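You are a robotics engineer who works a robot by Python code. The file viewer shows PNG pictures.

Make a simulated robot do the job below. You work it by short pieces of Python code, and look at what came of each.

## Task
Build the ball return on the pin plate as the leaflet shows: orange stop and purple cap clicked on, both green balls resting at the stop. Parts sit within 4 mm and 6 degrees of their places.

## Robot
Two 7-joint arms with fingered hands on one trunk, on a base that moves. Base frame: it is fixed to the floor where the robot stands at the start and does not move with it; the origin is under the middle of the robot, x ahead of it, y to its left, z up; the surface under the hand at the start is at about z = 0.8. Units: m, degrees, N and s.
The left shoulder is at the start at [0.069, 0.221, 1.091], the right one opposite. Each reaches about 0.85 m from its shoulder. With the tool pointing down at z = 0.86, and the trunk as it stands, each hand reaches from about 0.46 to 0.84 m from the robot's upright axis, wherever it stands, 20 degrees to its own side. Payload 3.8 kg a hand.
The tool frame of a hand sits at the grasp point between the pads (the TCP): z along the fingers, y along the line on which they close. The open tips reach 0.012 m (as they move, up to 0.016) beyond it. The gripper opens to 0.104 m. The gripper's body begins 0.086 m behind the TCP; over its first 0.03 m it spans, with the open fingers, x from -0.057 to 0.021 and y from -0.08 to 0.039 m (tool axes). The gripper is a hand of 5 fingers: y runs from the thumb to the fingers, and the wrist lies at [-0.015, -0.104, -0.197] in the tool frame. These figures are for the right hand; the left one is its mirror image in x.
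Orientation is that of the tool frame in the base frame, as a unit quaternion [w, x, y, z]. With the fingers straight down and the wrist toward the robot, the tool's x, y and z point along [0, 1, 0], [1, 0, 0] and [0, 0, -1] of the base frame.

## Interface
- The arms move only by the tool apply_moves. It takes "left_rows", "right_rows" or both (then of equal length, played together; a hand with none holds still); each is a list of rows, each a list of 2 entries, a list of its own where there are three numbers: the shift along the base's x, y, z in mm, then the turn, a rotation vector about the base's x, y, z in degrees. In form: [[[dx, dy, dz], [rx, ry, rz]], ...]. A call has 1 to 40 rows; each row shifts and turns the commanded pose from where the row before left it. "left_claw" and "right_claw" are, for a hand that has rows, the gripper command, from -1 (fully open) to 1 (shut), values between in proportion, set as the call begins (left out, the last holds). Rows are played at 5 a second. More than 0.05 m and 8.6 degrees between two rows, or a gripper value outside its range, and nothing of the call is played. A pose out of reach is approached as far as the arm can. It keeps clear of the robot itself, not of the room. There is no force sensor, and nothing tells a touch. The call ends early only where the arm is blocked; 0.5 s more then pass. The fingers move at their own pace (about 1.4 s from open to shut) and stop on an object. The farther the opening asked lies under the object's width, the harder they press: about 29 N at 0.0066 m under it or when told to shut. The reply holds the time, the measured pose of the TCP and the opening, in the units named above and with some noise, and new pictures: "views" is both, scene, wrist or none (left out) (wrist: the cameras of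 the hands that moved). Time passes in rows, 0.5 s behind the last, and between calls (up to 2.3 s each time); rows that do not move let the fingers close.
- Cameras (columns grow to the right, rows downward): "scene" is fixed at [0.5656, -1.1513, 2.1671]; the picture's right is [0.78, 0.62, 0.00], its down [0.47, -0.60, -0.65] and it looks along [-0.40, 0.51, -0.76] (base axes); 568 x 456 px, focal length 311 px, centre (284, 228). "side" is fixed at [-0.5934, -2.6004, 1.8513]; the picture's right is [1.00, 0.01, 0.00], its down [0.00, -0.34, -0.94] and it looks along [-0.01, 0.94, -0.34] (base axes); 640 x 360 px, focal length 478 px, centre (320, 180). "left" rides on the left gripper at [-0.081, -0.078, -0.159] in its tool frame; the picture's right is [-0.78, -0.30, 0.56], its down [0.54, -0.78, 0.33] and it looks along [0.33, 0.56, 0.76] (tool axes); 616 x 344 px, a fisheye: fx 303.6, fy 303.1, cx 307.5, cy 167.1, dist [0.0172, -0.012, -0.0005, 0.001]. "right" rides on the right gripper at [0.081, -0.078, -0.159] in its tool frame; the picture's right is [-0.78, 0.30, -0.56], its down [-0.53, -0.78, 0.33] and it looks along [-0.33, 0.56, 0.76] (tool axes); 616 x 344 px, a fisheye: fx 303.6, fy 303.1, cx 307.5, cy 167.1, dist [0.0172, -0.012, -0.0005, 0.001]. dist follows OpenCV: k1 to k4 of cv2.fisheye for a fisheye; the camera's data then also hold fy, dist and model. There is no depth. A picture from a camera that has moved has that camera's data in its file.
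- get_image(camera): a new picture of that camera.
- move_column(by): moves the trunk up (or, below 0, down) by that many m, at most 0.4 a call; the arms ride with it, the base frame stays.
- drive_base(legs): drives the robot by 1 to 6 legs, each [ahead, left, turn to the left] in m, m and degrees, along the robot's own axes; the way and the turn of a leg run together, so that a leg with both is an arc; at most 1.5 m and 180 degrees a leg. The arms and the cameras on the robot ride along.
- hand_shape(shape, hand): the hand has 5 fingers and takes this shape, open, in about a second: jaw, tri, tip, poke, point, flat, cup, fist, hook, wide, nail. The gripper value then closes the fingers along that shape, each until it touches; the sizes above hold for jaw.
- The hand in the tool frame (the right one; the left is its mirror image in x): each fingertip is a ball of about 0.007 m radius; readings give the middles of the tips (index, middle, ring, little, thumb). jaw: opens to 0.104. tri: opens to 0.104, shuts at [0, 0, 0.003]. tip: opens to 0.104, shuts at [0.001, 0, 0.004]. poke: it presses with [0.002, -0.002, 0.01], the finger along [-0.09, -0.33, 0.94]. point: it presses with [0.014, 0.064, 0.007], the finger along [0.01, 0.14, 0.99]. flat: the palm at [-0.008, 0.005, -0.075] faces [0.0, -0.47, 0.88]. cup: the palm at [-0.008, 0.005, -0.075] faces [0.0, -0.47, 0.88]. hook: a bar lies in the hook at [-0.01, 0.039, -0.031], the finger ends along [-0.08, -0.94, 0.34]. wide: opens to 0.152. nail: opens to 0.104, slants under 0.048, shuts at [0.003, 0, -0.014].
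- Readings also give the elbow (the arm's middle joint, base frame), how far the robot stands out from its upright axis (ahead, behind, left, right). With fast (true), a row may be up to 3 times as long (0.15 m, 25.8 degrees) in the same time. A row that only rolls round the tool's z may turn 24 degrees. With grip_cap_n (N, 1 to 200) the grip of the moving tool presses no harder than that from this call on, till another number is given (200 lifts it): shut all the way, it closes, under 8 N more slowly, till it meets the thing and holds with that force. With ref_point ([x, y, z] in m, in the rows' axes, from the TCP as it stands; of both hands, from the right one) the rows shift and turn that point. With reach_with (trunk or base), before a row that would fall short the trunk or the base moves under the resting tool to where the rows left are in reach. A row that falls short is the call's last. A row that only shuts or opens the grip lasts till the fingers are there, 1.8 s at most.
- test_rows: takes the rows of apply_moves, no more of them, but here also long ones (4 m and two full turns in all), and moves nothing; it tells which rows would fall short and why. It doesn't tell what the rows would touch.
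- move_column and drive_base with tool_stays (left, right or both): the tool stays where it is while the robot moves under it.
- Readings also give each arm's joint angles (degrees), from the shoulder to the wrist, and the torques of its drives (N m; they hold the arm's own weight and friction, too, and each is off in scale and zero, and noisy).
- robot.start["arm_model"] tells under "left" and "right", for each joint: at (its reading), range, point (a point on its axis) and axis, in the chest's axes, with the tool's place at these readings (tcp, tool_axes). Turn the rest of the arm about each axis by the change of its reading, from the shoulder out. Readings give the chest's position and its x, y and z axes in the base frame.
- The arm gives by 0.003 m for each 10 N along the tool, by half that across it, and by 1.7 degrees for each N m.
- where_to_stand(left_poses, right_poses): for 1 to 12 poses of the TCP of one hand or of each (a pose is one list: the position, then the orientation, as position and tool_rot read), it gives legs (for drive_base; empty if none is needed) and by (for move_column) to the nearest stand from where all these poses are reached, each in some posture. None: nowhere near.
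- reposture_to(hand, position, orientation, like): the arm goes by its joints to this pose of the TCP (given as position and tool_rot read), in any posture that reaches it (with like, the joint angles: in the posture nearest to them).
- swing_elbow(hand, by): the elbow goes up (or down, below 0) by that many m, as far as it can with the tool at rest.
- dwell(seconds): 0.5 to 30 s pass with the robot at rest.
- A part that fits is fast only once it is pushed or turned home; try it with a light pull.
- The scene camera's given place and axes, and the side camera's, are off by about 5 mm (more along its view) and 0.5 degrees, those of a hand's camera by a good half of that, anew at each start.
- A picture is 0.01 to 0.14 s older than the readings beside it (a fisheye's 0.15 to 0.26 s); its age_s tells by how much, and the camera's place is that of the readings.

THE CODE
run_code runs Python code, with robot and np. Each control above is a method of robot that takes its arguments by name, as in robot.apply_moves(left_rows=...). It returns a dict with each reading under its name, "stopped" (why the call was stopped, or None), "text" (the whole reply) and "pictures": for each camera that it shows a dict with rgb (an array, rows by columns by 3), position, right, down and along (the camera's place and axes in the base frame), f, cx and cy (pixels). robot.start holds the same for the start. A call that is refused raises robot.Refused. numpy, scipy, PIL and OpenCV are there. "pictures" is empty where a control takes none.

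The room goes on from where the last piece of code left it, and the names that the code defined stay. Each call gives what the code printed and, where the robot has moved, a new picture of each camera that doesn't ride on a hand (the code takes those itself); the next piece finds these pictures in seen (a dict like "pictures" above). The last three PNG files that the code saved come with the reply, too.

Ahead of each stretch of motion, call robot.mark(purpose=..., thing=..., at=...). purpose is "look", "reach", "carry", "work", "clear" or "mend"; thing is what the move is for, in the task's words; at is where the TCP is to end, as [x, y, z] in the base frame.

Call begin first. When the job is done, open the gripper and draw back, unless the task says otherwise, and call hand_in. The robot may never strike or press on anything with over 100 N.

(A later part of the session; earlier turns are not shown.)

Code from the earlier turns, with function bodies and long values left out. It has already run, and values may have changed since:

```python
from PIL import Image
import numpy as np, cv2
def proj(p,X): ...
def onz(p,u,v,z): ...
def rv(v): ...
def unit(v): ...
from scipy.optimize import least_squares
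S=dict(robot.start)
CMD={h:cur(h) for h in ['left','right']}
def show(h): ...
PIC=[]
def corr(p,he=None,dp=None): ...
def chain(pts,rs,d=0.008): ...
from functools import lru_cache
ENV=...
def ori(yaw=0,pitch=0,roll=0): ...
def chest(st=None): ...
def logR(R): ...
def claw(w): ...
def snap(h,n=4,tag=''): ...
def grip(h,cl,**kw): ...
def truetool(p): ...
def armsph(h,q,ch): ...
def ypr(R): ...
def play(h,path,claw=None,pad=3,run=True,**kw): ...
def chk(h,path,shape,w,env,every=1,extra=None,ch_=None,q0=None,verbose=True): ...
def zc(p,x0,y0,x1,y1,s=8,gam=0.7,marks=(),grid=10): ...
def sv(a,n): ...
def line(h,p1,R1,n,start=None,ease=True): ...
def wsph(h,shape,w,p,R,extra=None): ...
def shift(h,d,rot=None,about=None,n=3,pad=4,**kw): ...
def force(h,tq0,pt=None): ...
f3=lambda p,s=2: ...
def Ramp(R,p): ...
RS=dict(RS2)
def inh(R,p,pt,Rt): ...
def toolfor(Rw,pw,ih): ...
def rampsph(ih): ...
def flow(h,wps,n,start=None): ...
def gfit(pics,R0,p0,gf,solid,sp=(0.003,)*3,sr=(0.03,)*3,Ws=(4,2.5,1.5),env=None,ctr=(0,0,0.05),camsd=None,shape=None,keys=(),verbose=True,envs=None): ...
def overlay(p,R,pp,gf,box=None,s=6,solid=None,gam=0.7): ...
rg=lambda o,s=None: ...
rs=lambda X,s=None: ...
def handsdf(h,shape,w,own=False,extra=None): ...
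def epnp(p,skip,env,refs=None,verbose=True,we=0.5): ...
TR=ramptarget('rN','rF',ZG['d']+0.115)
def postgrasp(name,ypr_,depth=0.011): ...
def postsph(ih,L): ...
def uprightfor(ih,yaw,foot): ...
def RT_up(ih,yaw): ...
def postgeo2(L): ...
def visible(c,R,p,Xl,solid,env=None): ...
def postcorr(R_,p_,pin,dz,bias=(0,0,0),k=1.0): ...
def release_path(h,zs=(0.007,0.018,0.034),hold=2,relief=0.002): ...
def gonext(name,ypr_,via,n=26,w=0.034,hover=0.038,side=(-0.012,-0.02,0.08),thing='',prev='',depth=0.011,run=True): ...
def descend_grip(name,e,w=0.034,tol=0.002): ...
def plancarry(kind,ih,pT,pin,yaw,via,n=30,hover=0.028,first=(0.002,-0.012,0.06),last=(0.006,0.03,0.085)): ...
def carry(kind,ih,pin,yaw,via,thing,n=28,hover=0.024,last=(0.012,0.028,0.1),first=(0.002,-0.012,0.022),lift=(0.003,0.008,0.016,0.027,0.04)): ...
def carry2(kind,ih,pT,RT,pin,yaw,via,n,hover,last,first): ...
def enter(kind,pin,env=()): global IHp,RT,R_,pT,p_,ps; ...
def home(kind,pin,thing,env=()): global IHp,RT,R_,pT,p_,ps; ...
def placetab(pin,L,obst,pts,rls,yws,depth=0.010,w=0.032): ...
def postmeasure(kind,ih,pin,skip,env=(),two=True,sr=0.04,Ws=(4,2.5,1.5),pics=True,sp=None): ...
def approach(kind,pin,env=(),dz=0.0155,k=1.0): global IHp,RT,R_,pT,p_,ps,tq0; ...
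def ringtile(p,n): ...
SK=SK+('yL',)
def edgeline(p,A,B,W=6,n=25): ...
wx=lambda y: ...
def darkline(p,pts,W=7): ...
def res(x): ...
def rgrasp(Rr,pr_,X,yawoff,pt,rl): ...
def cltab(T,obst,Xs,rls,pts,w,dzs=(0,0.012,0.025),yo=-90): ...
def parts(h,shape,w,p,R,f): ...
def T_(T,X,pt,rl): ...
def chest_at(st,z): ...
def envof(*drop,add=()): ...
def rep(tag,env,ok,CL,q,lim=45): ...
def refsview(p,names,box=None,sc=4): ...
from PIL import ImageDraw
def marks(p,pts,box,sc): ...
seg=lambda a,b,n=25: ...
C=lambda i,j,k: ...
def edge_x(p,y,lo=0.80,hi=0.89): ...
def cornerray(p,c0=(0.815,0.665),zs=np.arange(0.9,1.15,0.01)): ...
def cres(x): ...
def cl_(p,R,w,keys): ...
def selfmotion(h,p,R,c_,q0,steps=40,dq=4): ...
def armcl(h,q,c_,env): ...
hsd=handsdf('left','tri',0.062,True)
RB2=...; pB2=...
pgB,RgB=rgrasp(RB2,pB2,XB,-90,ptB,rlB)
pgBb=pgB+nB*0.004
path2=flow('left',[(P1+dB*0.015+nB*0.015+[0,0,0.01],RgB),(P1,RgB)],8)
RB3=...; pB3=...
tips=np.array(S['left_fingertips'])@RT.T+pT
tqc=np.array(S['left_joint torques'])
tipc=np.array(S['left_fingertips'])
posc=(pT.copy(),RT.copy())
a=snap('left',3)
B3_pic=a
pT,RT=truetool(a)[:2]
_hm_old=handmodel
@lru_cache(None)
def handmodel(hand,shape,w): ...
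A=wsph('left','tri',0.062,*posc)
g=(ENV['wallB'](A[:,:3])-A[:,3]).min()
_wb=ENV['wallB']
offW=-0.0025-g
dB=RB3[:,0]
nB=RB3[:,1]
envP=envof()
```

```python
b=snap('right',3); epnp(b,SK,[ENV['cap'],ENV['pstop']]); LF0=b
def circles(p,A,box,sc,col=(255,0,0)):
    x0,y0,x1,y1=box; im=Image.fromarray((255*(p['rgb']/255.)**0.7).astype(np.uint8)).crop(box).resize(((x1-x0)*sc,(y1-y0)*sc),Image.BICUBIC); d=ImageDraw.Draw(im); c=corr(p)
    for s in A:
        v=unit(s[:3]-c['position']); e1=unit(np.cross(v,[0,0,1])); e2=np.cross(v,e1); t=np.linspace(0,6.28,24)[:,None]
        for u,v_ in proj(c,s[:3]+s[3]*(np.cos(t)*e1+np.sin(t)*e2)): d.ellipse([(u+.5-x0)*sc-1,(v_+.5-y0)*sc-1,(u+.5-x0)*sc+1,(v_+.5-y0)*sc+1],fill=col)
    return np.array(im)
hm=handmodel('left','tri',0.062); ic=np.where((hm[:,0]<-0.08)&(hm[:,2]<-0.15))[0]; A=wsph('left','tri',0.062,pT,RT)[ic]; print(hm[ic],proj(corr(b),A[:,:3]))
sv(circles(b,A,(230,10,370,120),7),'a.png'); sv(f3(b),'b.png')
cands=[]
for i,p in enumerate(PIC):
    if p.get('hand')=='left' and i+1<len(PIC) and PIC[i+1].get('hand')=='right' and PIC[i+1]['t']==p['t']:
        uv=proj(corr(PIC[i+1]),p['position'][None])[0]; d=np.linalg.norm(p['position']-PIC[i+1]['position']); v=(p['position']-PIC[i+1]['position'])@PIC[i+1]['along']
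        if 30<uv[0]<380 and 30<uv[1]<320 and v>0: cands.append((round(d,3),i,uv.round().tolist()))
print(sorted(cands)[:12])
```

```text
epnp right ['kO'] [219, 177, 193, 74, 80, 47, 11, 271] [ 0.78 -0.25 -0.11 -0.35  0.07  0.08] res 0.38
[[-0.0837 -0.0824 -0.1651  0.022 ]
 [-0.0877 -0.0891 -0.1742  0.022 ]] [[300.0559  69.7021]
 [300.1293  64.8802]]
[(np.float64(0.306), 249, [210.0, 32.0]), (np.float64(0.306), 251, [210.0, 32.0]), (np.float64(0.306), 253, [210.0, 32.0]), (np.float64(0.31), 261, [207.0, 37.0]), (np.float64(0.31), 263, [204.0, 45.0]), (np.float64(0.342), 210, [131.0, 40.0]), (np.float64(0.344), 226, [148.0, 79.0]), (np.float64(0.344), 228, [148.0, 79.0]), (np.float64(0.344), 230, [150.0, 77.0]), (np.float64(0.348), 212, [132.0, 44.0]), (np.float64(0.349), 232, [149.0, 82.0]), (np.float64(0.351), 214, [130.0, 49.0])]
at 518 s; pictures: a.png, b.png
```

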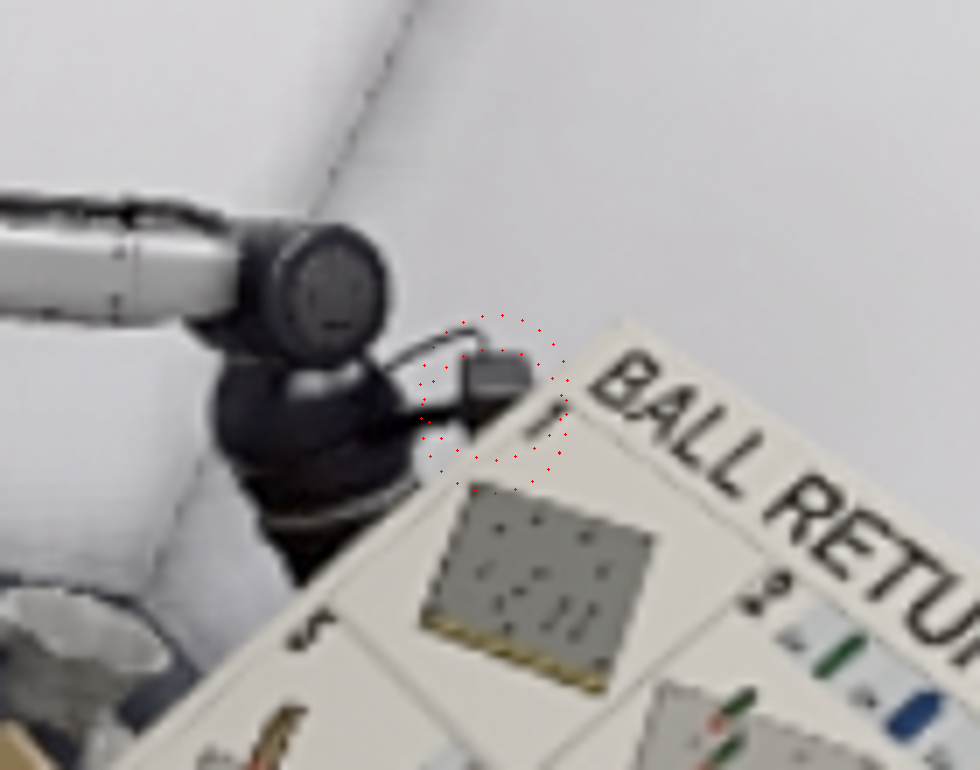

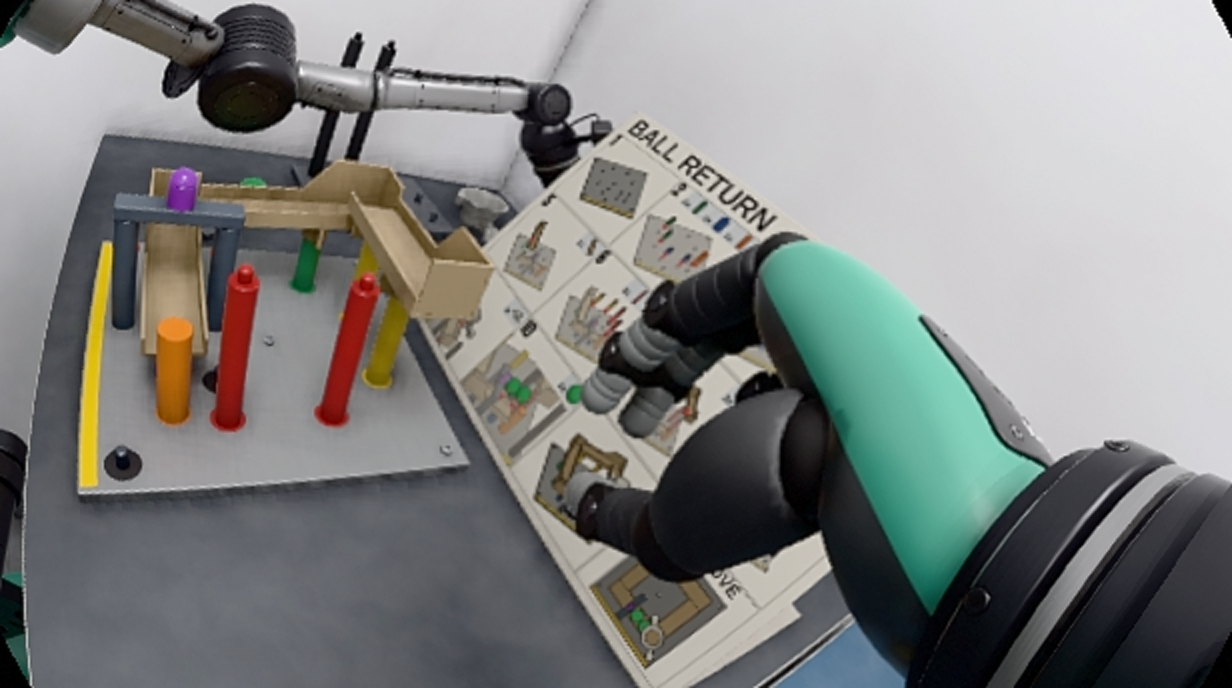

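```python
print('leaflet base corner',onz(corr(B3_pic),417,247,0.803))
wB=0.092; XB,rlB,ptB=0.111,-20.5,-6.3
pgB,RgB=rgrasp(RB3,pB3,XB,-90,ptB,rlB); pgB=pgB+[0,0,0.0015]; bB=0.0195; pgBb=pgB+nB*bB
P1=pgBb+dB*0.082+nB*0.001+[0,0,0.001]
path=line('left',P1,RgB,4); ok,CL,qq=chk('left',path,'tri',wB,envP,verbose=True)
ok2,CL2,qq=chk('left',line('left',pgBb,RgB,6,start=(P1,RgB),ease=False),'tri',wB,envP,verbose=True,q0=qq)
tqB=np.array(S['left_joint torques'])
assert CL.min()>0.002
robot.mark(purpose='reach',thing='ramp',at=[float(v) for v in pgBb])
r=play('left',path,claw=claw(wB),pad=3); print('F',force('left',tqB))
a=snap('left',3); hsd=handsdf('left','tri',wB,True)
RB4,pB4,ob,_=gfit([a],RB3,pB3,rg,rs,sp=(0.003,0.003,0.0015),sr=(0.003,0.003,0.01),Ws=(3,2,1.4),envs=[[hsd]],ctr=(0.12,0,0.025))
pT,RT=truetool(a)[:2]; tips=np.array(S['left_fingertips'])@RT.T+pT; print(((tips-pB4)@RB4*1000).round(1)[[0,1,4]],S['left_fingertips'])
A=wsph('left','tri',wB,pT,RT); print('wall gap',(ENV['wallB'](A[:,:3])-A[:,3]).min()*1000); sv(f3(a),'b.png')
```

```text
leaflet base corner [0.7309 0.2361 0.803 ]
0 True [ 74.  26. -20.  41.  48. -65.   7.] [0.7649 0.2945 0.8306] {'wallB': 2, 'rampB': 15, 'bench': 13, 'leaflet': 15}
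1 True [ 75.  26. -20.  40.  47. -66.   7.] [0.7635 0.2928 0.83  ] {'wallB': 2, 'rampB': 12, 'bench': 11, 'leaflet': 14}
2 True [ 76.  26. -21.  38.  47. -67.   7.] [0.762  0.291  0.8294] {'wallB': 3, 'rampB': 10, 'bench': 10, 'leaflet': 13}
3 True [ 77.  25. -21.  37.  47. -67.   7.] [0.7611 0.2899 0.8291] {'wallB': 4, 'rampB': 9, 'bench': 9, 'leaflet': 13}
0 True [ 77.  24. -21.  39.  47. -67.   8.] [0.7622 0.2763 0.829 ] {'wallB': 4, 'rampB': 2, 'bench': 9, 'leaflet': 4}
1 True [ 76.  23. -22.  40.  46. -67.  10.] [0.7633 0.2626 0.8288] {'wallB': 4, 'rampB': 2, 'bench': 9, 'leaflet': -1}
2 True [ 76.  22. -23.  40.  45. -67.  12.] [0.7644 0.249  0.8287] {'wallB': 4, 'rampB': 2, 'bench': 8, 'rgreen': 30, 'leaflet': -1}
3 True [ 76.  21. -23.  41.  44. -67.  13.] [0.7655 0.2354 0.8286] {'wallB': 4, 'rampB': 2, 'bench': 8, 'rblue': 28, 'rgreen': 27, 'leaflet': -1}
4 True [ 76.  20. -24.  41.  43. -67.  15.] [0.7667 0.2218 0.8285] {'wallB': 3, 'rampB': 2, 'bench': 8, 'rblue': 26, 'rgreen': 24, 'leaflet': -1}
5 True [ 76.  19. -24.  41.  43. -67.  16.] [0.7678 0.2082 0.8284] {'wallB': 3, 'rampB': 3, 'bench': 8, 'rblue': 24, 'rgreen': 22, 'leaflet': 0}
Traceback (most recent call last):
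  File "code337", line 8, in <module>
    assert CL.min()>0.002
           ^^^^^^^^^^^^^^
AssertionError
at 518 s; pictures: none, as the robot has not moved
```

```python
path=[(p+nB*k,R) for (p,R),k in zip(line('left',P1,RgB,4),(0.002,0.002,0.001,0))]; ok,CL,qq=chk('left',path,'tri',wB,envP,verbose=False)
assert ok and CL.min()>0.003
robot.mark(purpose='reach',thing='ramp',at=[float(v) for v in pgBb])
r=play('left',path,claw=claw(wB),pad=3); print('F',force('left',tqB))
a=snap('left',3); hsd=handsdf('left','tri',wB,True)
RB4,pB4,ob,_=gfit([a],RB3,pB3,rg,rs,sp=(0.003,0.003,0.0015),sr=(0.003,0.003,0.01),Ws=(3,2,1.4),envs=[[hsd]],ctr=(0.12,0,0.025))
pT,RT=truetool(a)[:2]; tips=np.array(S['left_fingertips'])@RT.T+pT; print(((tips-pB4)@RB4*1000).round(1)[[0,1,4]],S['left_fingertips'])
A=wsph('left','tri',wB,pT,RT); print('wall gap',(ENV['wallB'](A[:,:3])-A[:,3]).min()*1000); sv(f3(a),'b.png')
```

```text
left t 519.3 pos [0.7615 0.2908 0.8264] err mm [ 0.4  0.9 -2.7] rot err [ 0.3 -0.1  0.1] w 0.0912 q [76.7, 25.2, -21.0, 37.6, 47.0, -67.2, 6.6] elbow [0.345, 0.3346, 0.9873] tq [18.16, 2.41, 3.52, 7.09, 0.31, 0.76, 0.07] stopped None
F [-0.3 -0.1  0.9]
  fit n [381] rms 0.26 d mm [0.9 0.4 0.1] deg [-0.12 -0.07 -0.22] sd [0.1 0.1 0.2] [0.15 0.15 0.07] []
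[[185.7 -33.2  20.2]
 [202.7 -31.8  13.9]
 [193.6  73.1  28.8]] [[-0.0093, 0.0529, 0.0038], [0.0089, 0.0522, 0.004], [0.025, -0.0069, -0.0559], [0.0365, -0.0081, -0.0622], [-0.0006, -0.0537, 0.0036]]
wall gap 2.9633359915168644
at 519 s; pictures: scene, side, b.png
```

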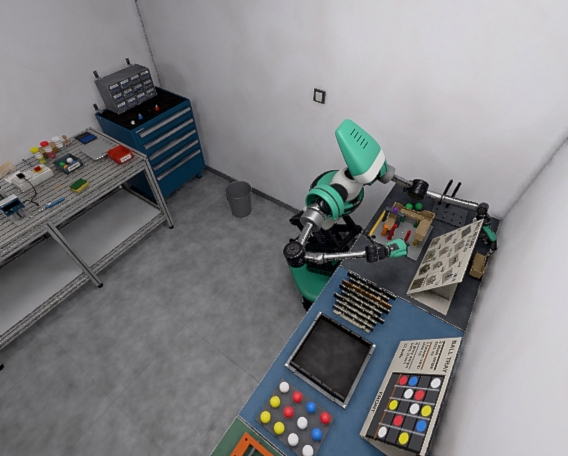

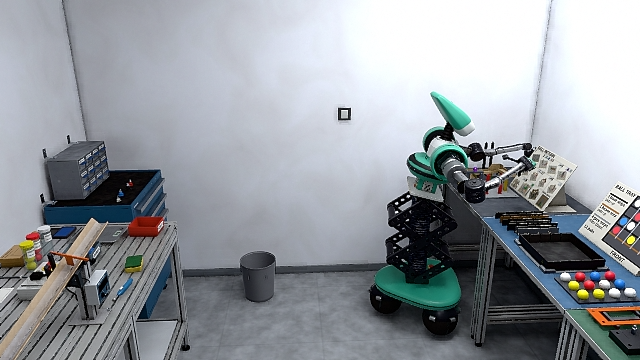

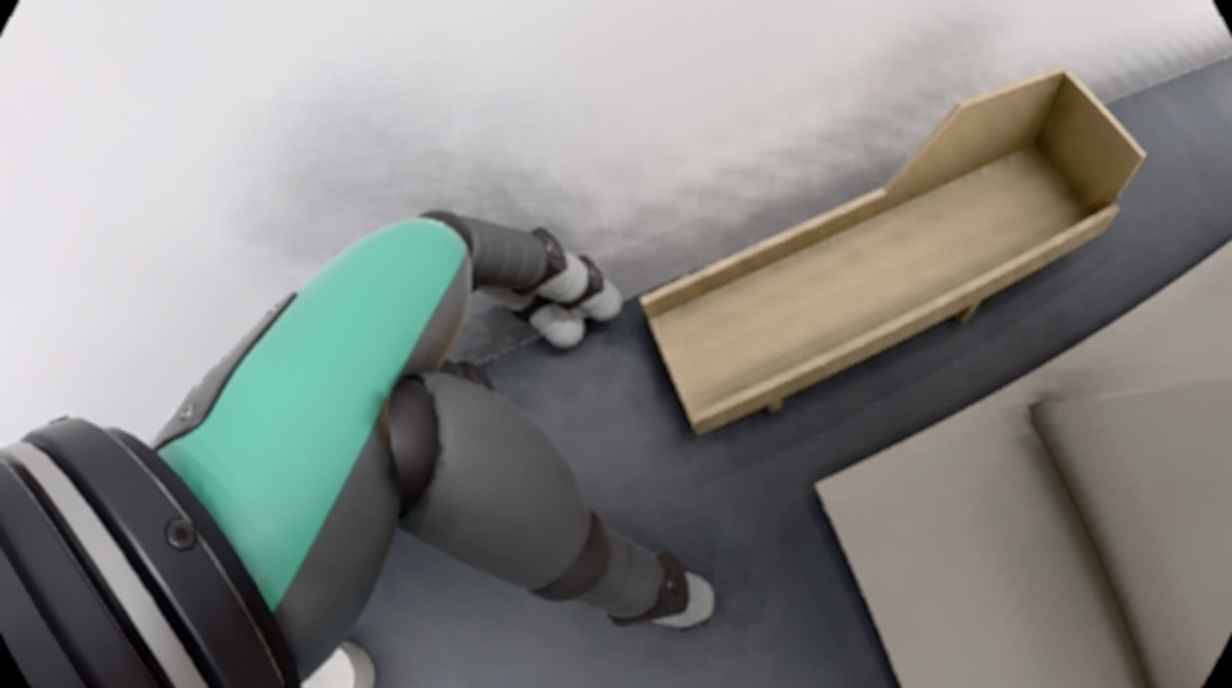

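```python
wB=0.096; p0,R0=CMD['left']; dW=unit(np.array([0.0775,-1,0]))*0.5-RB4[:,0]*0.5
def leafmove(b):
    g=lambda p:p['rgb'].astype(np.float32).mean(2)[62:112,325:375]
    g2=lambda p:p['rgb'].astype(np.float32).mean(2)[150:225,60:200]
    return np.round(np.array(cv2.phaseCorrelate(g(LF0),g(b))[0])-cv2.phaseCorrelate(g2(LF0),g2(b))[0],2)
def checkB():
    global a,RB4,pB4,pT,RT
    a=snap('left',3); hsd=handsdf('left','tri',wB,True)
    RB4,pB4,ob,_=gfit([a],RB4,pB4,rg,rs,sp=(0.003,0.003,0.0015),sr=(0.003,0.003,0.01),Ws=(3,2,1.4),envs=[[hsd]],ctr=(0.12,0,0.025))
    pT,RT=truetool(a)[:2]; tips=np.array(S['left_fingertips'])@RT.T+pT; print(((tips-pB4)@RB4*1000).round(1)[[0,1,4]].tolist(),S['left_fingertips'][:2])
    A=wsph('left','tri',wB,pT,RT); print('wall gap',(ENV['wallB'](A[:,:3])-A[:,3]).min()*1000,'leaflet',(ENV['leaflet'](A[:,:3])-A[:,3]).min()*1000,'F',force('left',tqB)); sv(f3(a),'b.png')
    b=snap('right',3); print('leaflet shift px',leafmove(b)); sv(zc(b,230,10,370,120,7),'a.png')
r=play('left',line('left',p0+dW*0.042+[0,0,0.001],R0,6),claw=claw(wB),pad=3); checkB()
```

```text
left t 521.3 pos [0.7652 0.2491 0.8281] err mm [ 1.1  1.1 -2.1] rot err [ 0.3 -0.3  0.1] w 0.0937 q [76.1, 22.4, -22.4, 40.6, 44.4, -67.2, 11.8] elbow [0.3465, 0.3162, 0.9823] tq [20.08, 1.13, 4.09, 7.37, 0.31, 0.97, 0.09] stopped None
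  fit n [353] rms 0.28 d mm [ 0.3 -0.5  0.2] deg [ 0.31 -0.01  0.23] sd [0.1 0.2 0.2] [0.2  0.14 0.09] []
[[144.9, -35.3, 22.0], [161.8, -34.5, 15.7], [153.2, 75.3, 30.7]] [[-0.009, 0.054, 0.0034], [0.0091, 0.0539, 0.0035]]
wall gap 2.2492795476783694 leaflet -0.0756641586575589 F [-1.1  0.2 -0.2]
leaflet shift px [ 0.05 -0.47]
at 521 s; pictures: scene, side, b.png, a.png
```

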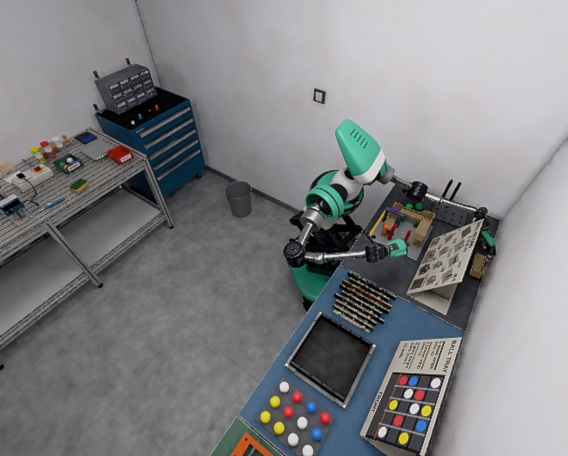

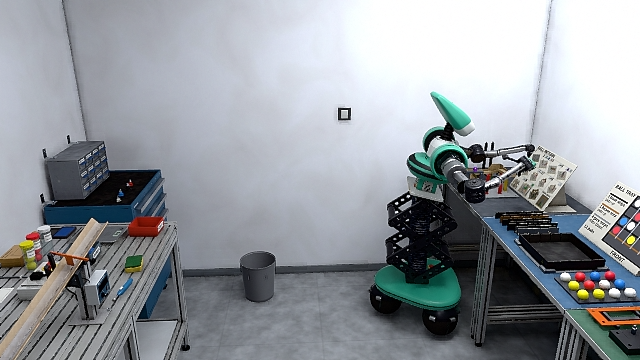

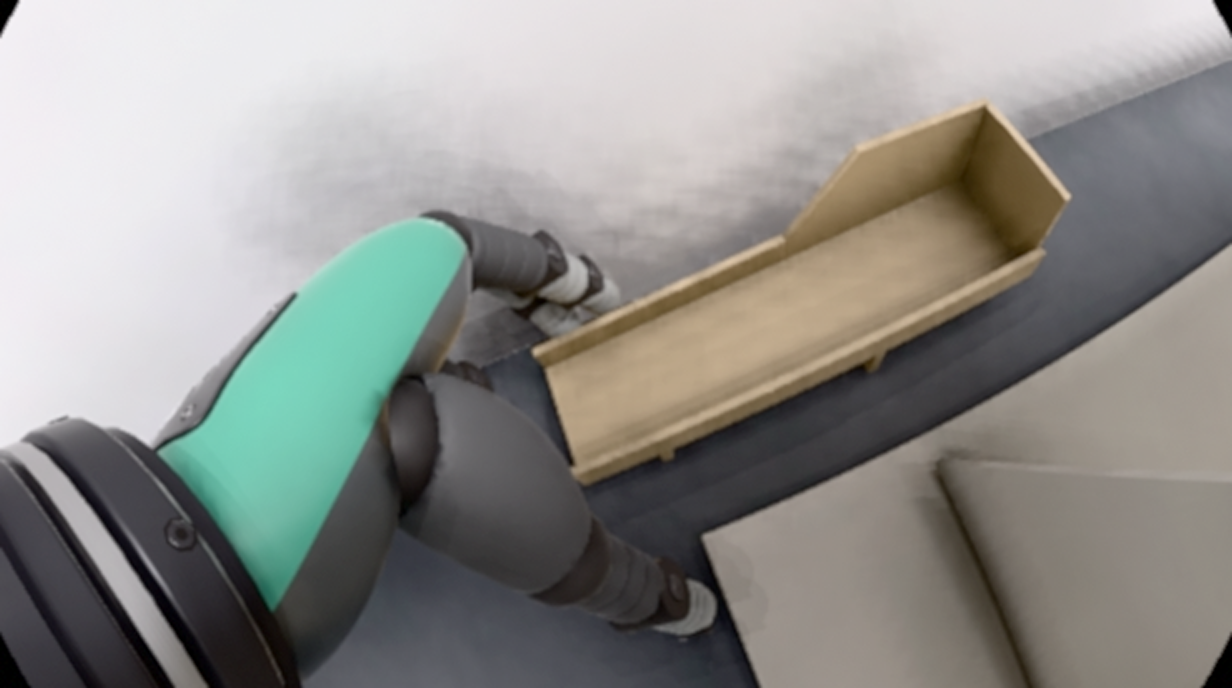

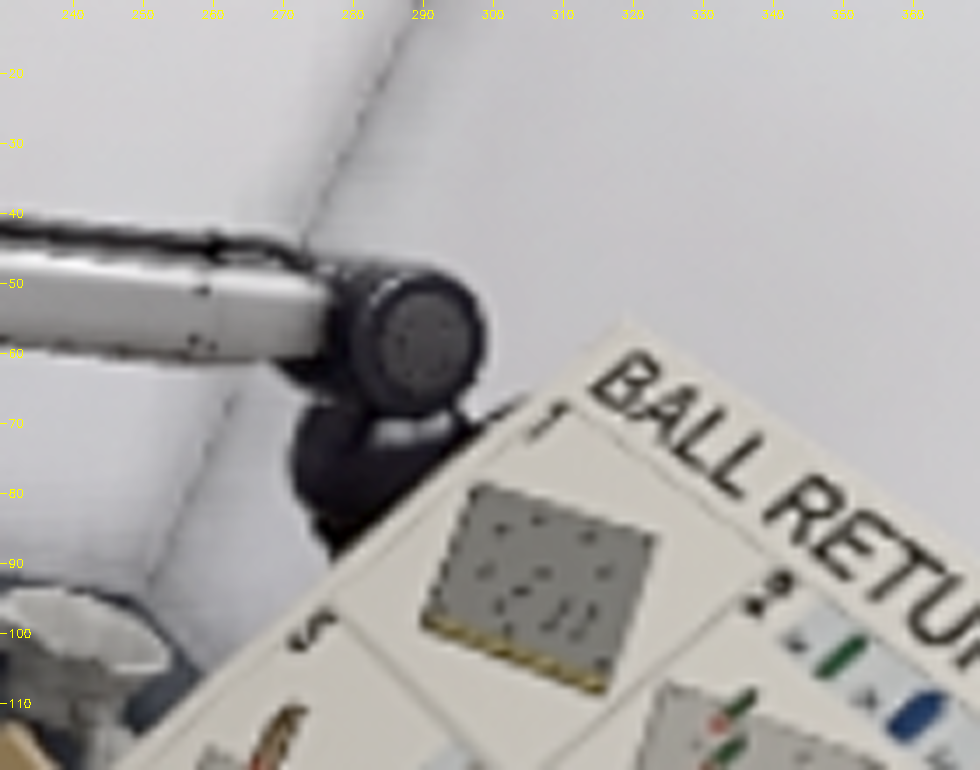

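```python
print('self test',leafmove(LF0))
p0,R0=CMD['left']
pth=line('left',p0+dW*0.042+nB*0.0012+[0,0,0.0007],R0,6)
ok,CL,qq=chk('left',pth,'tri',wB,envP,verbose=False); rep('in',envP,ok,CL,qq)
A=armsph('left',qq,chest()); print('arm-leaflet',(ENV['leaflet'](A[:,:3])-A[:,3]).min())
r=play('left',pth,pad=3); checkB()
```

```text
self test [ 0.  -0.5]
in True [ 76.  19. -24.  42.  42. -67.  17.] m40 {'wallB': 4, 'rampB': 3, 'support': 32, 'bench': 10, 'rblue': 22, 'rgreen': 21, 'leaflet': -3}
arm-leaflet 0.009677389399672087
left t 523.2 pos [0.7665 0.2077 0.8302] err mm [ 0.6  1.7 -0.8] rot err [ 0.3 -0.1  0.1] w 0.0938 q [75.8, 19.2, -23.9, 42.7, 41.8, -67.2, 16.8] elbow [0.3493, 0.3034, 0.9786] tq [18.52, 1.56, 3.97, 7.83, 0.3, 0.77, 0.03] stopped None
  fit n [279] rms 0.20 d mm [-0.8 -1.8 -0.7] deg [ 0.02  0.06 -0.02] sd [0.1 0.1 0.3] [0.15 0.15 0.09] []
[[102.3, -33.6, 24.2], [119.3, -34.6, 17.0], [110.9, 77.0, 33.2]] [[-0.009, 0.054, 0.0034], [0.0094, 0.0558, 0.0041]]
wall gap 4.923438589156219 leaflet -2.891992064401019 F [-0.   0.1 -0.2]
leaflet shift px [ 0.06 -0.58]
at 523 s; pictures: scene, side, b.png, a.png
```

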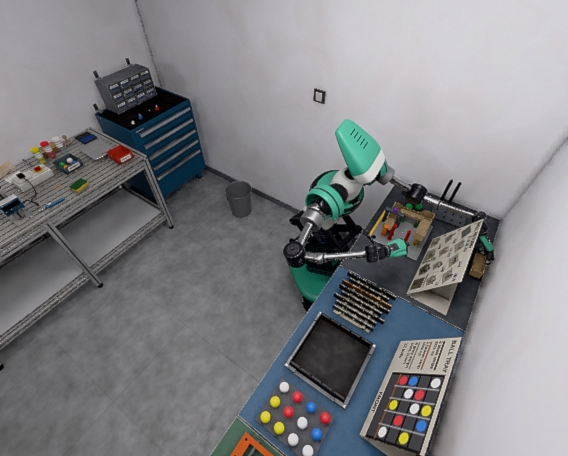

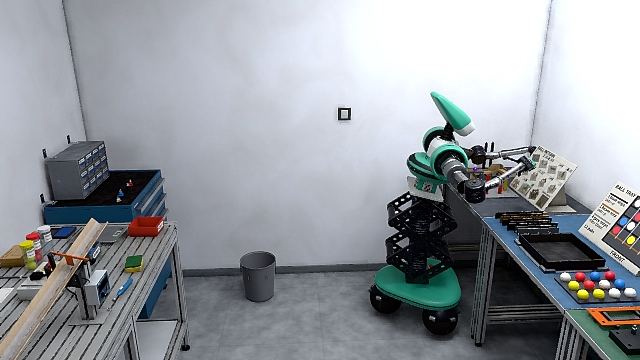

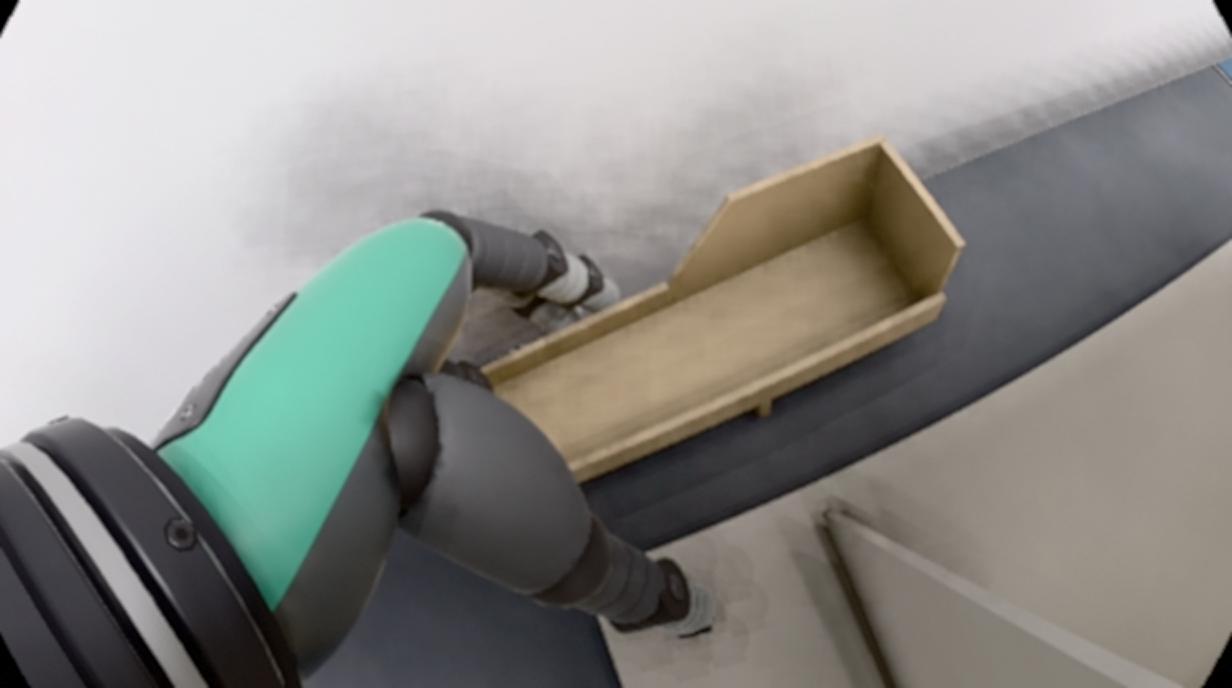

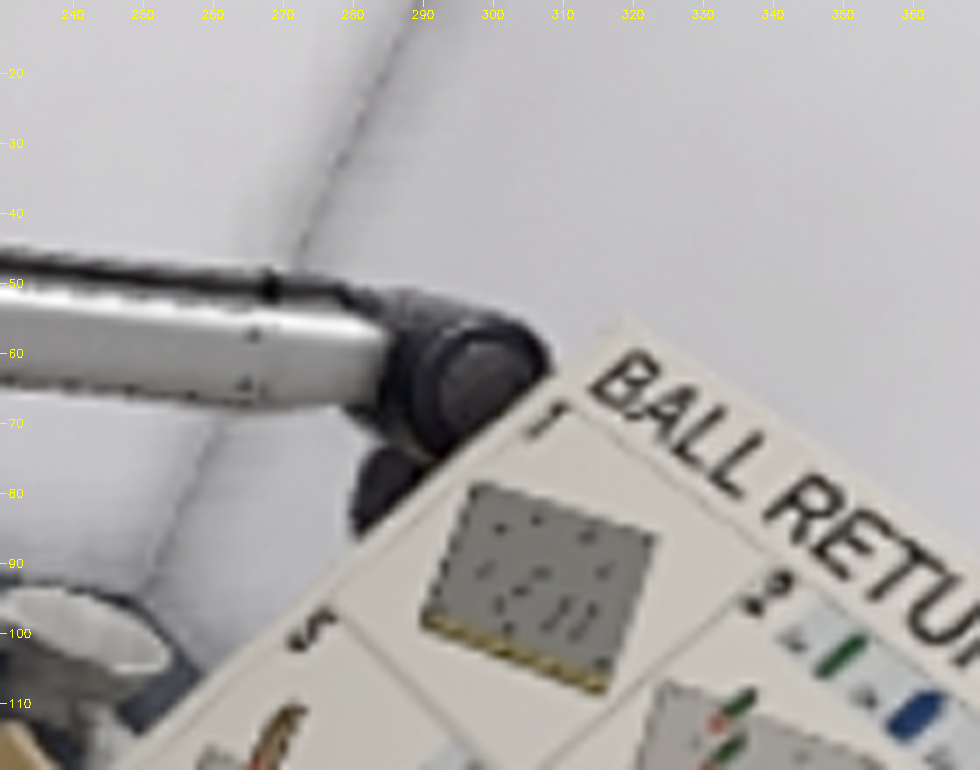

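```python
p0,R0=CMD['left']
r=play('left',[(p0+[0,0,-0.002],R0),(p0+[0,0,-0.003],R0)],pad=1)
r=grip('left',claw(0.03),grip_cap_n=7); print('F',force('left',tqB)); show('left')
a=snap('left',3); sv(f3(a),'b.png'); hsd=handsdf('left','tri',0.046,True)
pT,RT=truetool(a)[:2]; off=(RB4.T@(pT-pB4))[1]; print(off)
R_,p_,ob,_=gfit([a],RB4,pB4+RB4[:,1]*off,rg,rs,sp=(0.004,0.004,0.003),sr=(0.05,0.05,0.05),Ws=(8,5,3,1.5),envs=[[hsd]],ctr=(0.11,0,0.023))
tips=np.array(S['left_fingertips'])@RT.T+pT; print(((tips-p_)@R_*1000).round(1)[[0,1,4]].tolist()); sv(overlay(a,R_,p_,rg,solid=rs),'a.png')
```

```text
left t 524.0 pos [0.7668 0.2064 0.8262] err mm [ 0.9  0.4 -1.8] rot err [ 0.3 -0.1  0.1] w 0.0938 q [75.7, 19.0, -23.9, 42.1, 41.7, -66.7, 16.5] elbow [0.35, 0.303, 0.9794] tq [19.99, 0.55, 4.45, 7.54, 0.31, 0.85, 0.09] stopped None
grip 0.0463 [[-0.0096, 0.0308, 0.0045], [0.0087, 0.0286, 0.0031], [0.0247, -0.0064, -0.0601], [0.0351, -0.0071, -0.0667], [0.0002, -0.031, 0.0034]] None
F [-0.6  0.3  0.6]
left t 525.8 pos [0.767  0.2062 0.8265] err mm [ 1.1  0.2 -1.5] rot err [ 0.3 -0.3  0.1] w 0.0463 q [75.7, 19.0, -23.9, 42.2, 41.7, -66.7, 16.5] elbow [0.35, 0.303, 0.9794] tq [18.73, 1.24, 3.68, 7.42, 0.27, 0.8, 0.11] stopped None
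0.01845282961345196
  fit n [131] rms 0.91 d mm [  6.2 -18.4  -6.7] deg [15.79 -9.68 11.39] sd [0.3 0.8 0.6] [0.65 0.62 0.18] []
[[116.2, -27.8, 21.9], [132.3, -27.2, 13.0], [139.7, 29.1, 33.0]]
at 526 s; pictures: scene, side, b.png, a.png
```

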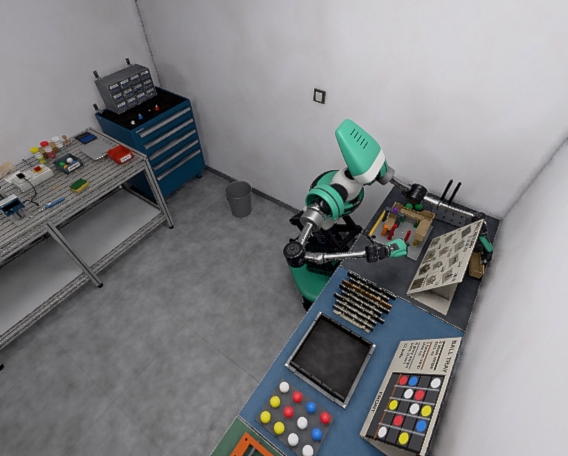

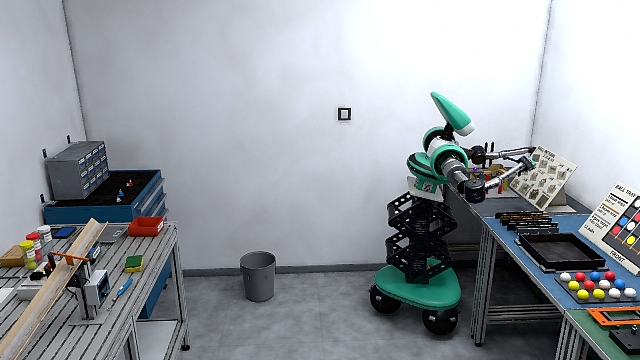

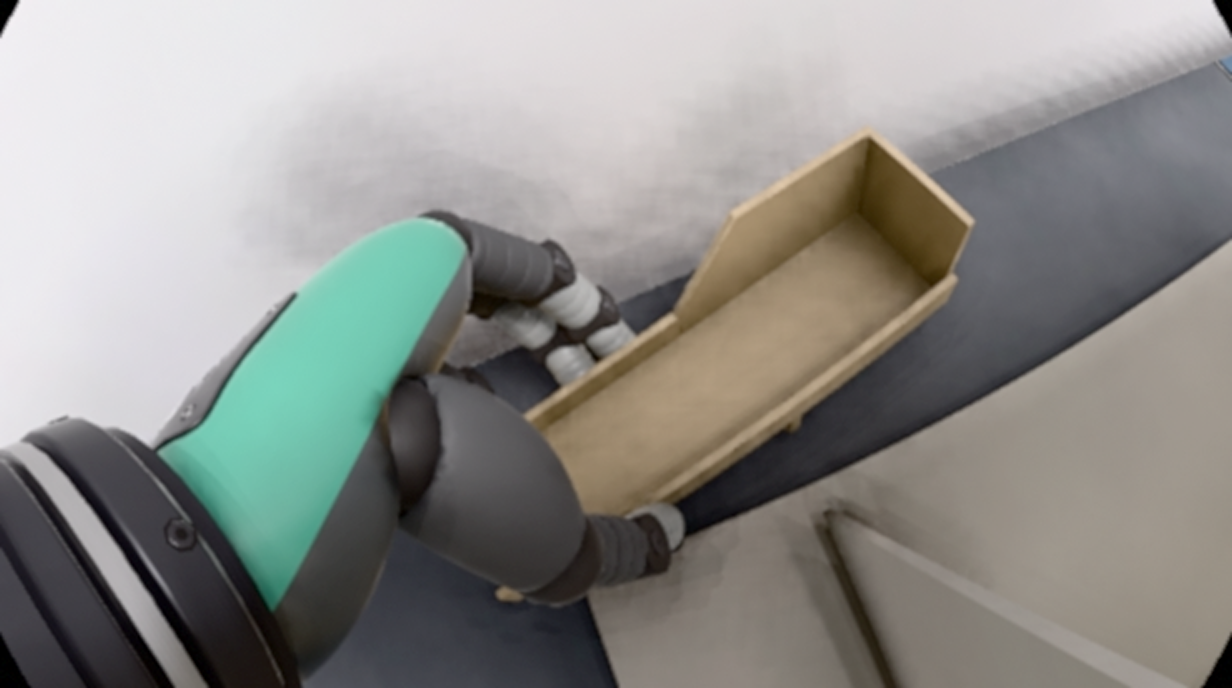

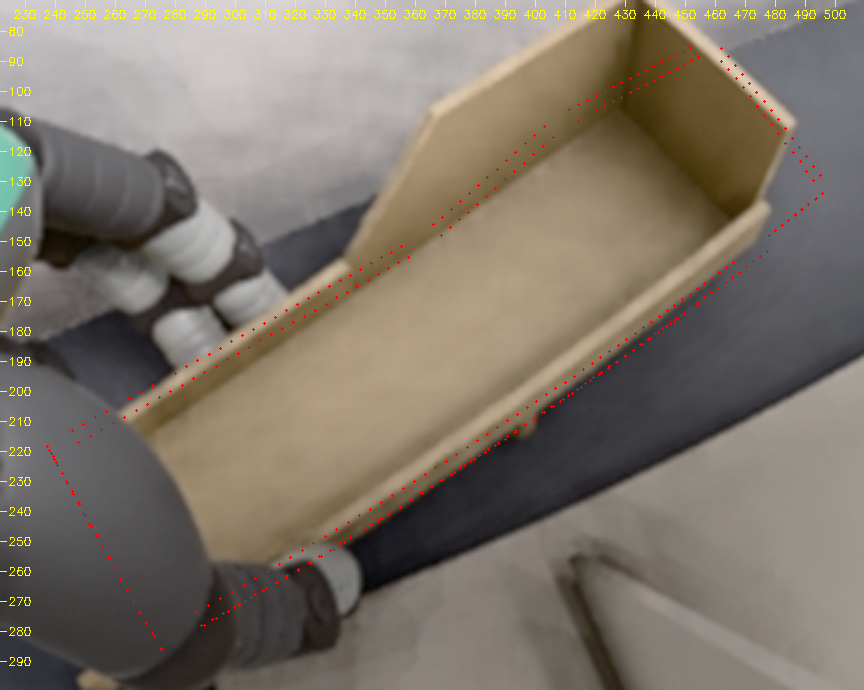

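```python
def rampinit(p,pairs,R0,p0):
    c=corr(p); X=np.array([k[0] for k in pairs]); uv=np.array([k[1] for k in pairs],float)
    f=lambda x:np.r_[(proj(c,X@(rv(x[3:])@R0).T+p0+x[:3])-uv).ravel(),x[2]/0.003,x[3]/3,x[4]/3]
    s=least_squares(f,np.zeros(6),x_scale=[1e-3]*3+[1]*3); print(s.x.round(4),s.fun.round(1)); return rv(s.x[3:])@R0,p0+s.x[:3]
w=RS['w']; top=lambda X:RS['zb']-X*RS['sg']+RS['hw']
prs=[([0,-w,RS['Zt']],(434,64)),([RS['lr'],-w,RS['Zt']],(366,106)),([RS['lr2'],-w,top(RS['lr2'])],(337,157)),([0,w,top(0)],(478,137)),([RS['L'],w,top(RS['L'])],(250,298))]
R_,p_=rampinit(a,prs,RB4,pB4)
R_,p_,ob,_=gfit([a],R_,p_,rg,rs,sp=(0.002,0.002,0.002),sr=(0.03,0.03,0.03),Ws=(3,2,1.4),envs=[[hsd]],ctr=(0.11,0,0.023))
print(p_,np.degrees(logR(R_@RB4.T)))
tips=np.array(S['left_fingertips'])@RT.T+pT; print(((tips-p_)@R_*1000).round(1)[[0,1,4]].tolist()); sv(overlay(a,R_,p_,rg,solid=rs),'a.png')
```

```text
[ 0.0038 -0.0001 -0.0023  0.4706  1.8382 11.4365] [-0.6 -0.4 -1.  -0.8  0.5 -1.4  0.5  2.   0.7  0.6 -0.8  0.2  0.6]
  fit n [257] rms 0.25 d mm [-0.4  0.4  1.2] deg [-0.27 -1.39 -0.01] sd [0.1 0.1 0.3] [0.26 0.29 0.09] []
[0.7981 0.0957 0.8001] [ 0.0585  0.4837 11.4283]
[[98.6, -28.0, 22.4], [116.4, -28.9, 17.6], [120.2, 30.6, 26.1]]
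at 526 s; pictures: a.png
```

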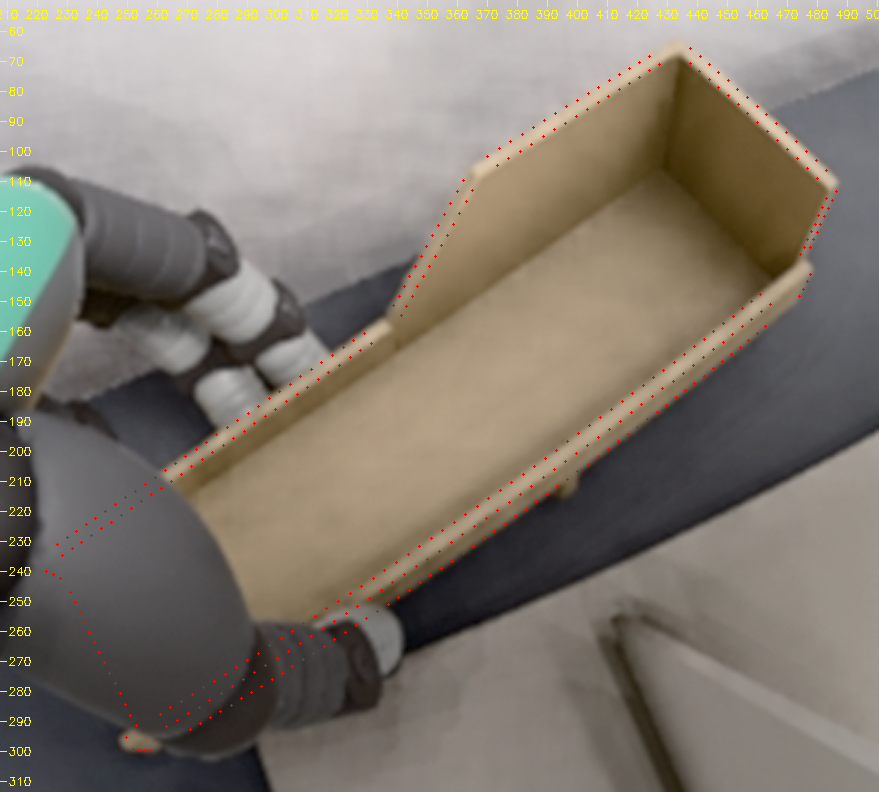

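```python
ihB=inh(R_,p_,pT,RT); p0,R0=CMD['left']; uW=unit(np.array([-0.0775,1,0])); nW=unit(np.array([-1,-0.0775,0])); Z=np.array([0,0,1.])
wps=[(p0+uW*0.012+Z*0.004,R0),(p0+uW*0.06+Z*0.008+nW*0.001,R0),(p0+uW*0.11+Z*0.04+nW*0.008,R0),(np.array([0.725,0.362,0.915]),ori(-5,-4,-19))]
pathO=flow('left',wps,18); envC=envof('rampB',add=['leafbase'])
ok,CL,qq=chk('left',pathO,'tri',0.046,envC,verbose=True,extra=rampsph(ihB))
ppB,RpB=toolfor(TR[0],TR[1],ihB); print(ppB,ypr(RpB))
A=wsph('left','tri',0.046,ppB,RpB); print({k:int(1000*(ENV[k](A[:,:3])-A[:,3]).min()) for k in ('ryel','prF','prN','pstop','cap')})
```

```text
0 True [ 76.  19. -24.  42.  42. -67.  16.] [0.7655 0.2107 0.8299] {'wallB': 7, 'support': 29, 'bench': 3, 'rblue': 22, 'rgreen': 20, 'leaflet': -3, 'leafbase': 2}
1 True [ 76.  20. -23.  43.  43. -68.  16.] [0.765  0.2177 0.832 ] {'wallB': 7, 'bench': 5, 'rblue': 23, 'rgreen': 22, 'leaflet': -4, 'leafbase': 5}
2 True [ 76.  21. -23.  43.  43. -68.  15.] [0.7642 0.2272 0.8331] {'wallB': 7, 'bench': 7, 'rblue': 25, 'rgreen': 24, 'leaflet': -4, 'leafbase': 13}
3 True [ 76.  22. -22.  43.  44. -68.  14.] [0.7632 0.2389 0.8339] {'wallB': 7, 'bench': 7, 'rblue': 28, 'rgreen': 27, 'leaflet': -5, 'leafbase': 17}
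4 True [ 76.  23. -22.  42.  45. -69.  12.] [0.7619 0.2522 0.8346] {'wallB': 7, 'bench': 8, 'rgreen': 30, 'leaflet': -6, 'leafbase': 17}
5 True [ 76.  24. -21.  42.  45. -69.  11.] [0.7602 0.2658 0.836 ] {'wallB': 8, 'bench': 10, 'leaflet': -6, 'leafbase': 17}
6 True [ 76.  25. -20.  42.  46. -70.  10.] [0.758  0.2796 0.8409] {'wallB': 9, 'bench': 14, 'leaflet': 0, 'leafbase': 19}
7 True [ 76.  27. -20.  43.  47. -71.   9.] [0.7552 0.2936 0.85  ] {'wallB': 11, 'bench': 24, 'leaflet': 11, 'leafbase': 25}
8 True [ 77.  28. -19.  43.  47. -73.   8.] [0.752  0.3065 0.8607] {'wallB': 13, 'leaflet': 24}
9 True [ 77.  29. -19.  44.  48. -74.   7.] [0.7486 0.3174 0.8699] {'wallB': 15}
10 True [ 78.  30. -18.  44.  49. -75.   4.] [0.7451 0.327  0.878 ] {'wallB': 18}
11 True [ 78.  31. -18.  43.  50. -76.   2.] [0.7415 0.3357 0.8857] {'wallB': 20}
12 True [ 79.  32. -17.  43.  51. -77.   0.] [0.738  0.3433 0.8927] {'wallB': 23}
13 True [ 79.  33. -17.  44.  52. -78.  -2.] [0.7345 0.3495 0.8991] {'wallB': 26}
14 True [ 79.  33. -17.  44.  52. -79.  -3.] [0.7314 0.3544 0.9046] {'wallB': 28}
15 True [ 79.  34. -17.  44.  53. -80.  -4.] [0.7287 0.358  0.9092] {}
16 True [ 80.  34. -16.  44.  53. -81.  -5.] [0.7265 0.3605 0.9127] {}
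17 True [ 80.  35. -16.  44.  54. -81.  -5.] [0.725 0.362 0.915] {}
[0.3987 0.0727 0.9508] [-97.2873  -5.6364 -20.2305]
{'ryel': 10, 'prF': 27, 'prN': 35, 'pstop': 91, 'cap': 104}
at 526 s; pictures: none, as the robot has not moved
```

```python
wps=[(p0+uW*0.012+Z*0.003-nW*0.001,R0),(p0+uW*0.06+Z*0.005-nW*0.0015,R0),(p0+uW*0.085+Z*0.013,R0),(p0+uW*0.115+Z*0.042+nW*0.008,R0),(np.array([0.725,0.362,0.915]),ori(-5,-4,-19))]
pathO=[(p0,R0)]+flow('left',wps,20)
ok,CL,qq=chk('left',pathO,'tri',0.046,envC,verbose=False,extra=rampsph(ihB)); rep('out',envC,ok,CL,qq)
robot.mark(purpose='carry',thing='ramp',at=[float(v) for v in ppB])
r=play('left',pathO,claw=claw(0.03),grip_cap_n=12,pad=3)
a=snap('left',3); sv(f3(a),'b.png'); pT,RT=truetool(a)[:2]; OB_pic=a
R_,p_,ob,_=gfit([a],RT@ihB[0],pT+RT@ihB[1],rg,rs,sp=(0.002,0.002,0.002),sr=(0.05,0.05,0.05),Ws=(7,5,3,1.5),envs=[[hsd]],ctr=(0.112,0,0.023))
tips=np.array(S['left_fingertips'])@RT.T+pT; print(((tips-p_)@R_*1000).round(1)[[0,1,4]].tolist()); sv(overlay(a,R_,p_,rg,solid=rs),'a.png')
b=snap('right',3); print('leaflet shift px',leafmove(b))
```

```text
out True [ 80.  35. -16.  44.  54. -81.  -5.] m34 {'wallB': 5, 'funarm': 43, 'support': 28, 'bench': 1, 'rblue': 21, 'rgreen': 19, 'leaflet': -3, 'leafbase': 1}
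left t 530.7 pos [0.7251 0.3635 0.9136] err mm [ 0.1  1.5 -1.4] rot err [0.2 0.  0. ] w 0.0445 q [79.6, 34.2, -15.5, 44.5, 52.5, -81.2, -5.8] elbow [0.3352, 0.3773, 1.0129] tq [18.45, 2.34, 3.66, 7.03, 0.46, 0.78, 0.19] stopped None
  fit n [213] rms 0.78 d mm [ 1.4 -0.7 -4.5] deg [ 2.29 -6.13 -0.06] sd [0.3 0.2 0.6] [0.55 0.41 0.17] []
[[99.5, -26.7, 25.0], [116.9, -27.2, 19.4], [121.1, 30.2, 34.2]]
leaflet shift px [ 0.11 -0.62]
at 531 s; pictures: scene, side, b.png, a.png
```

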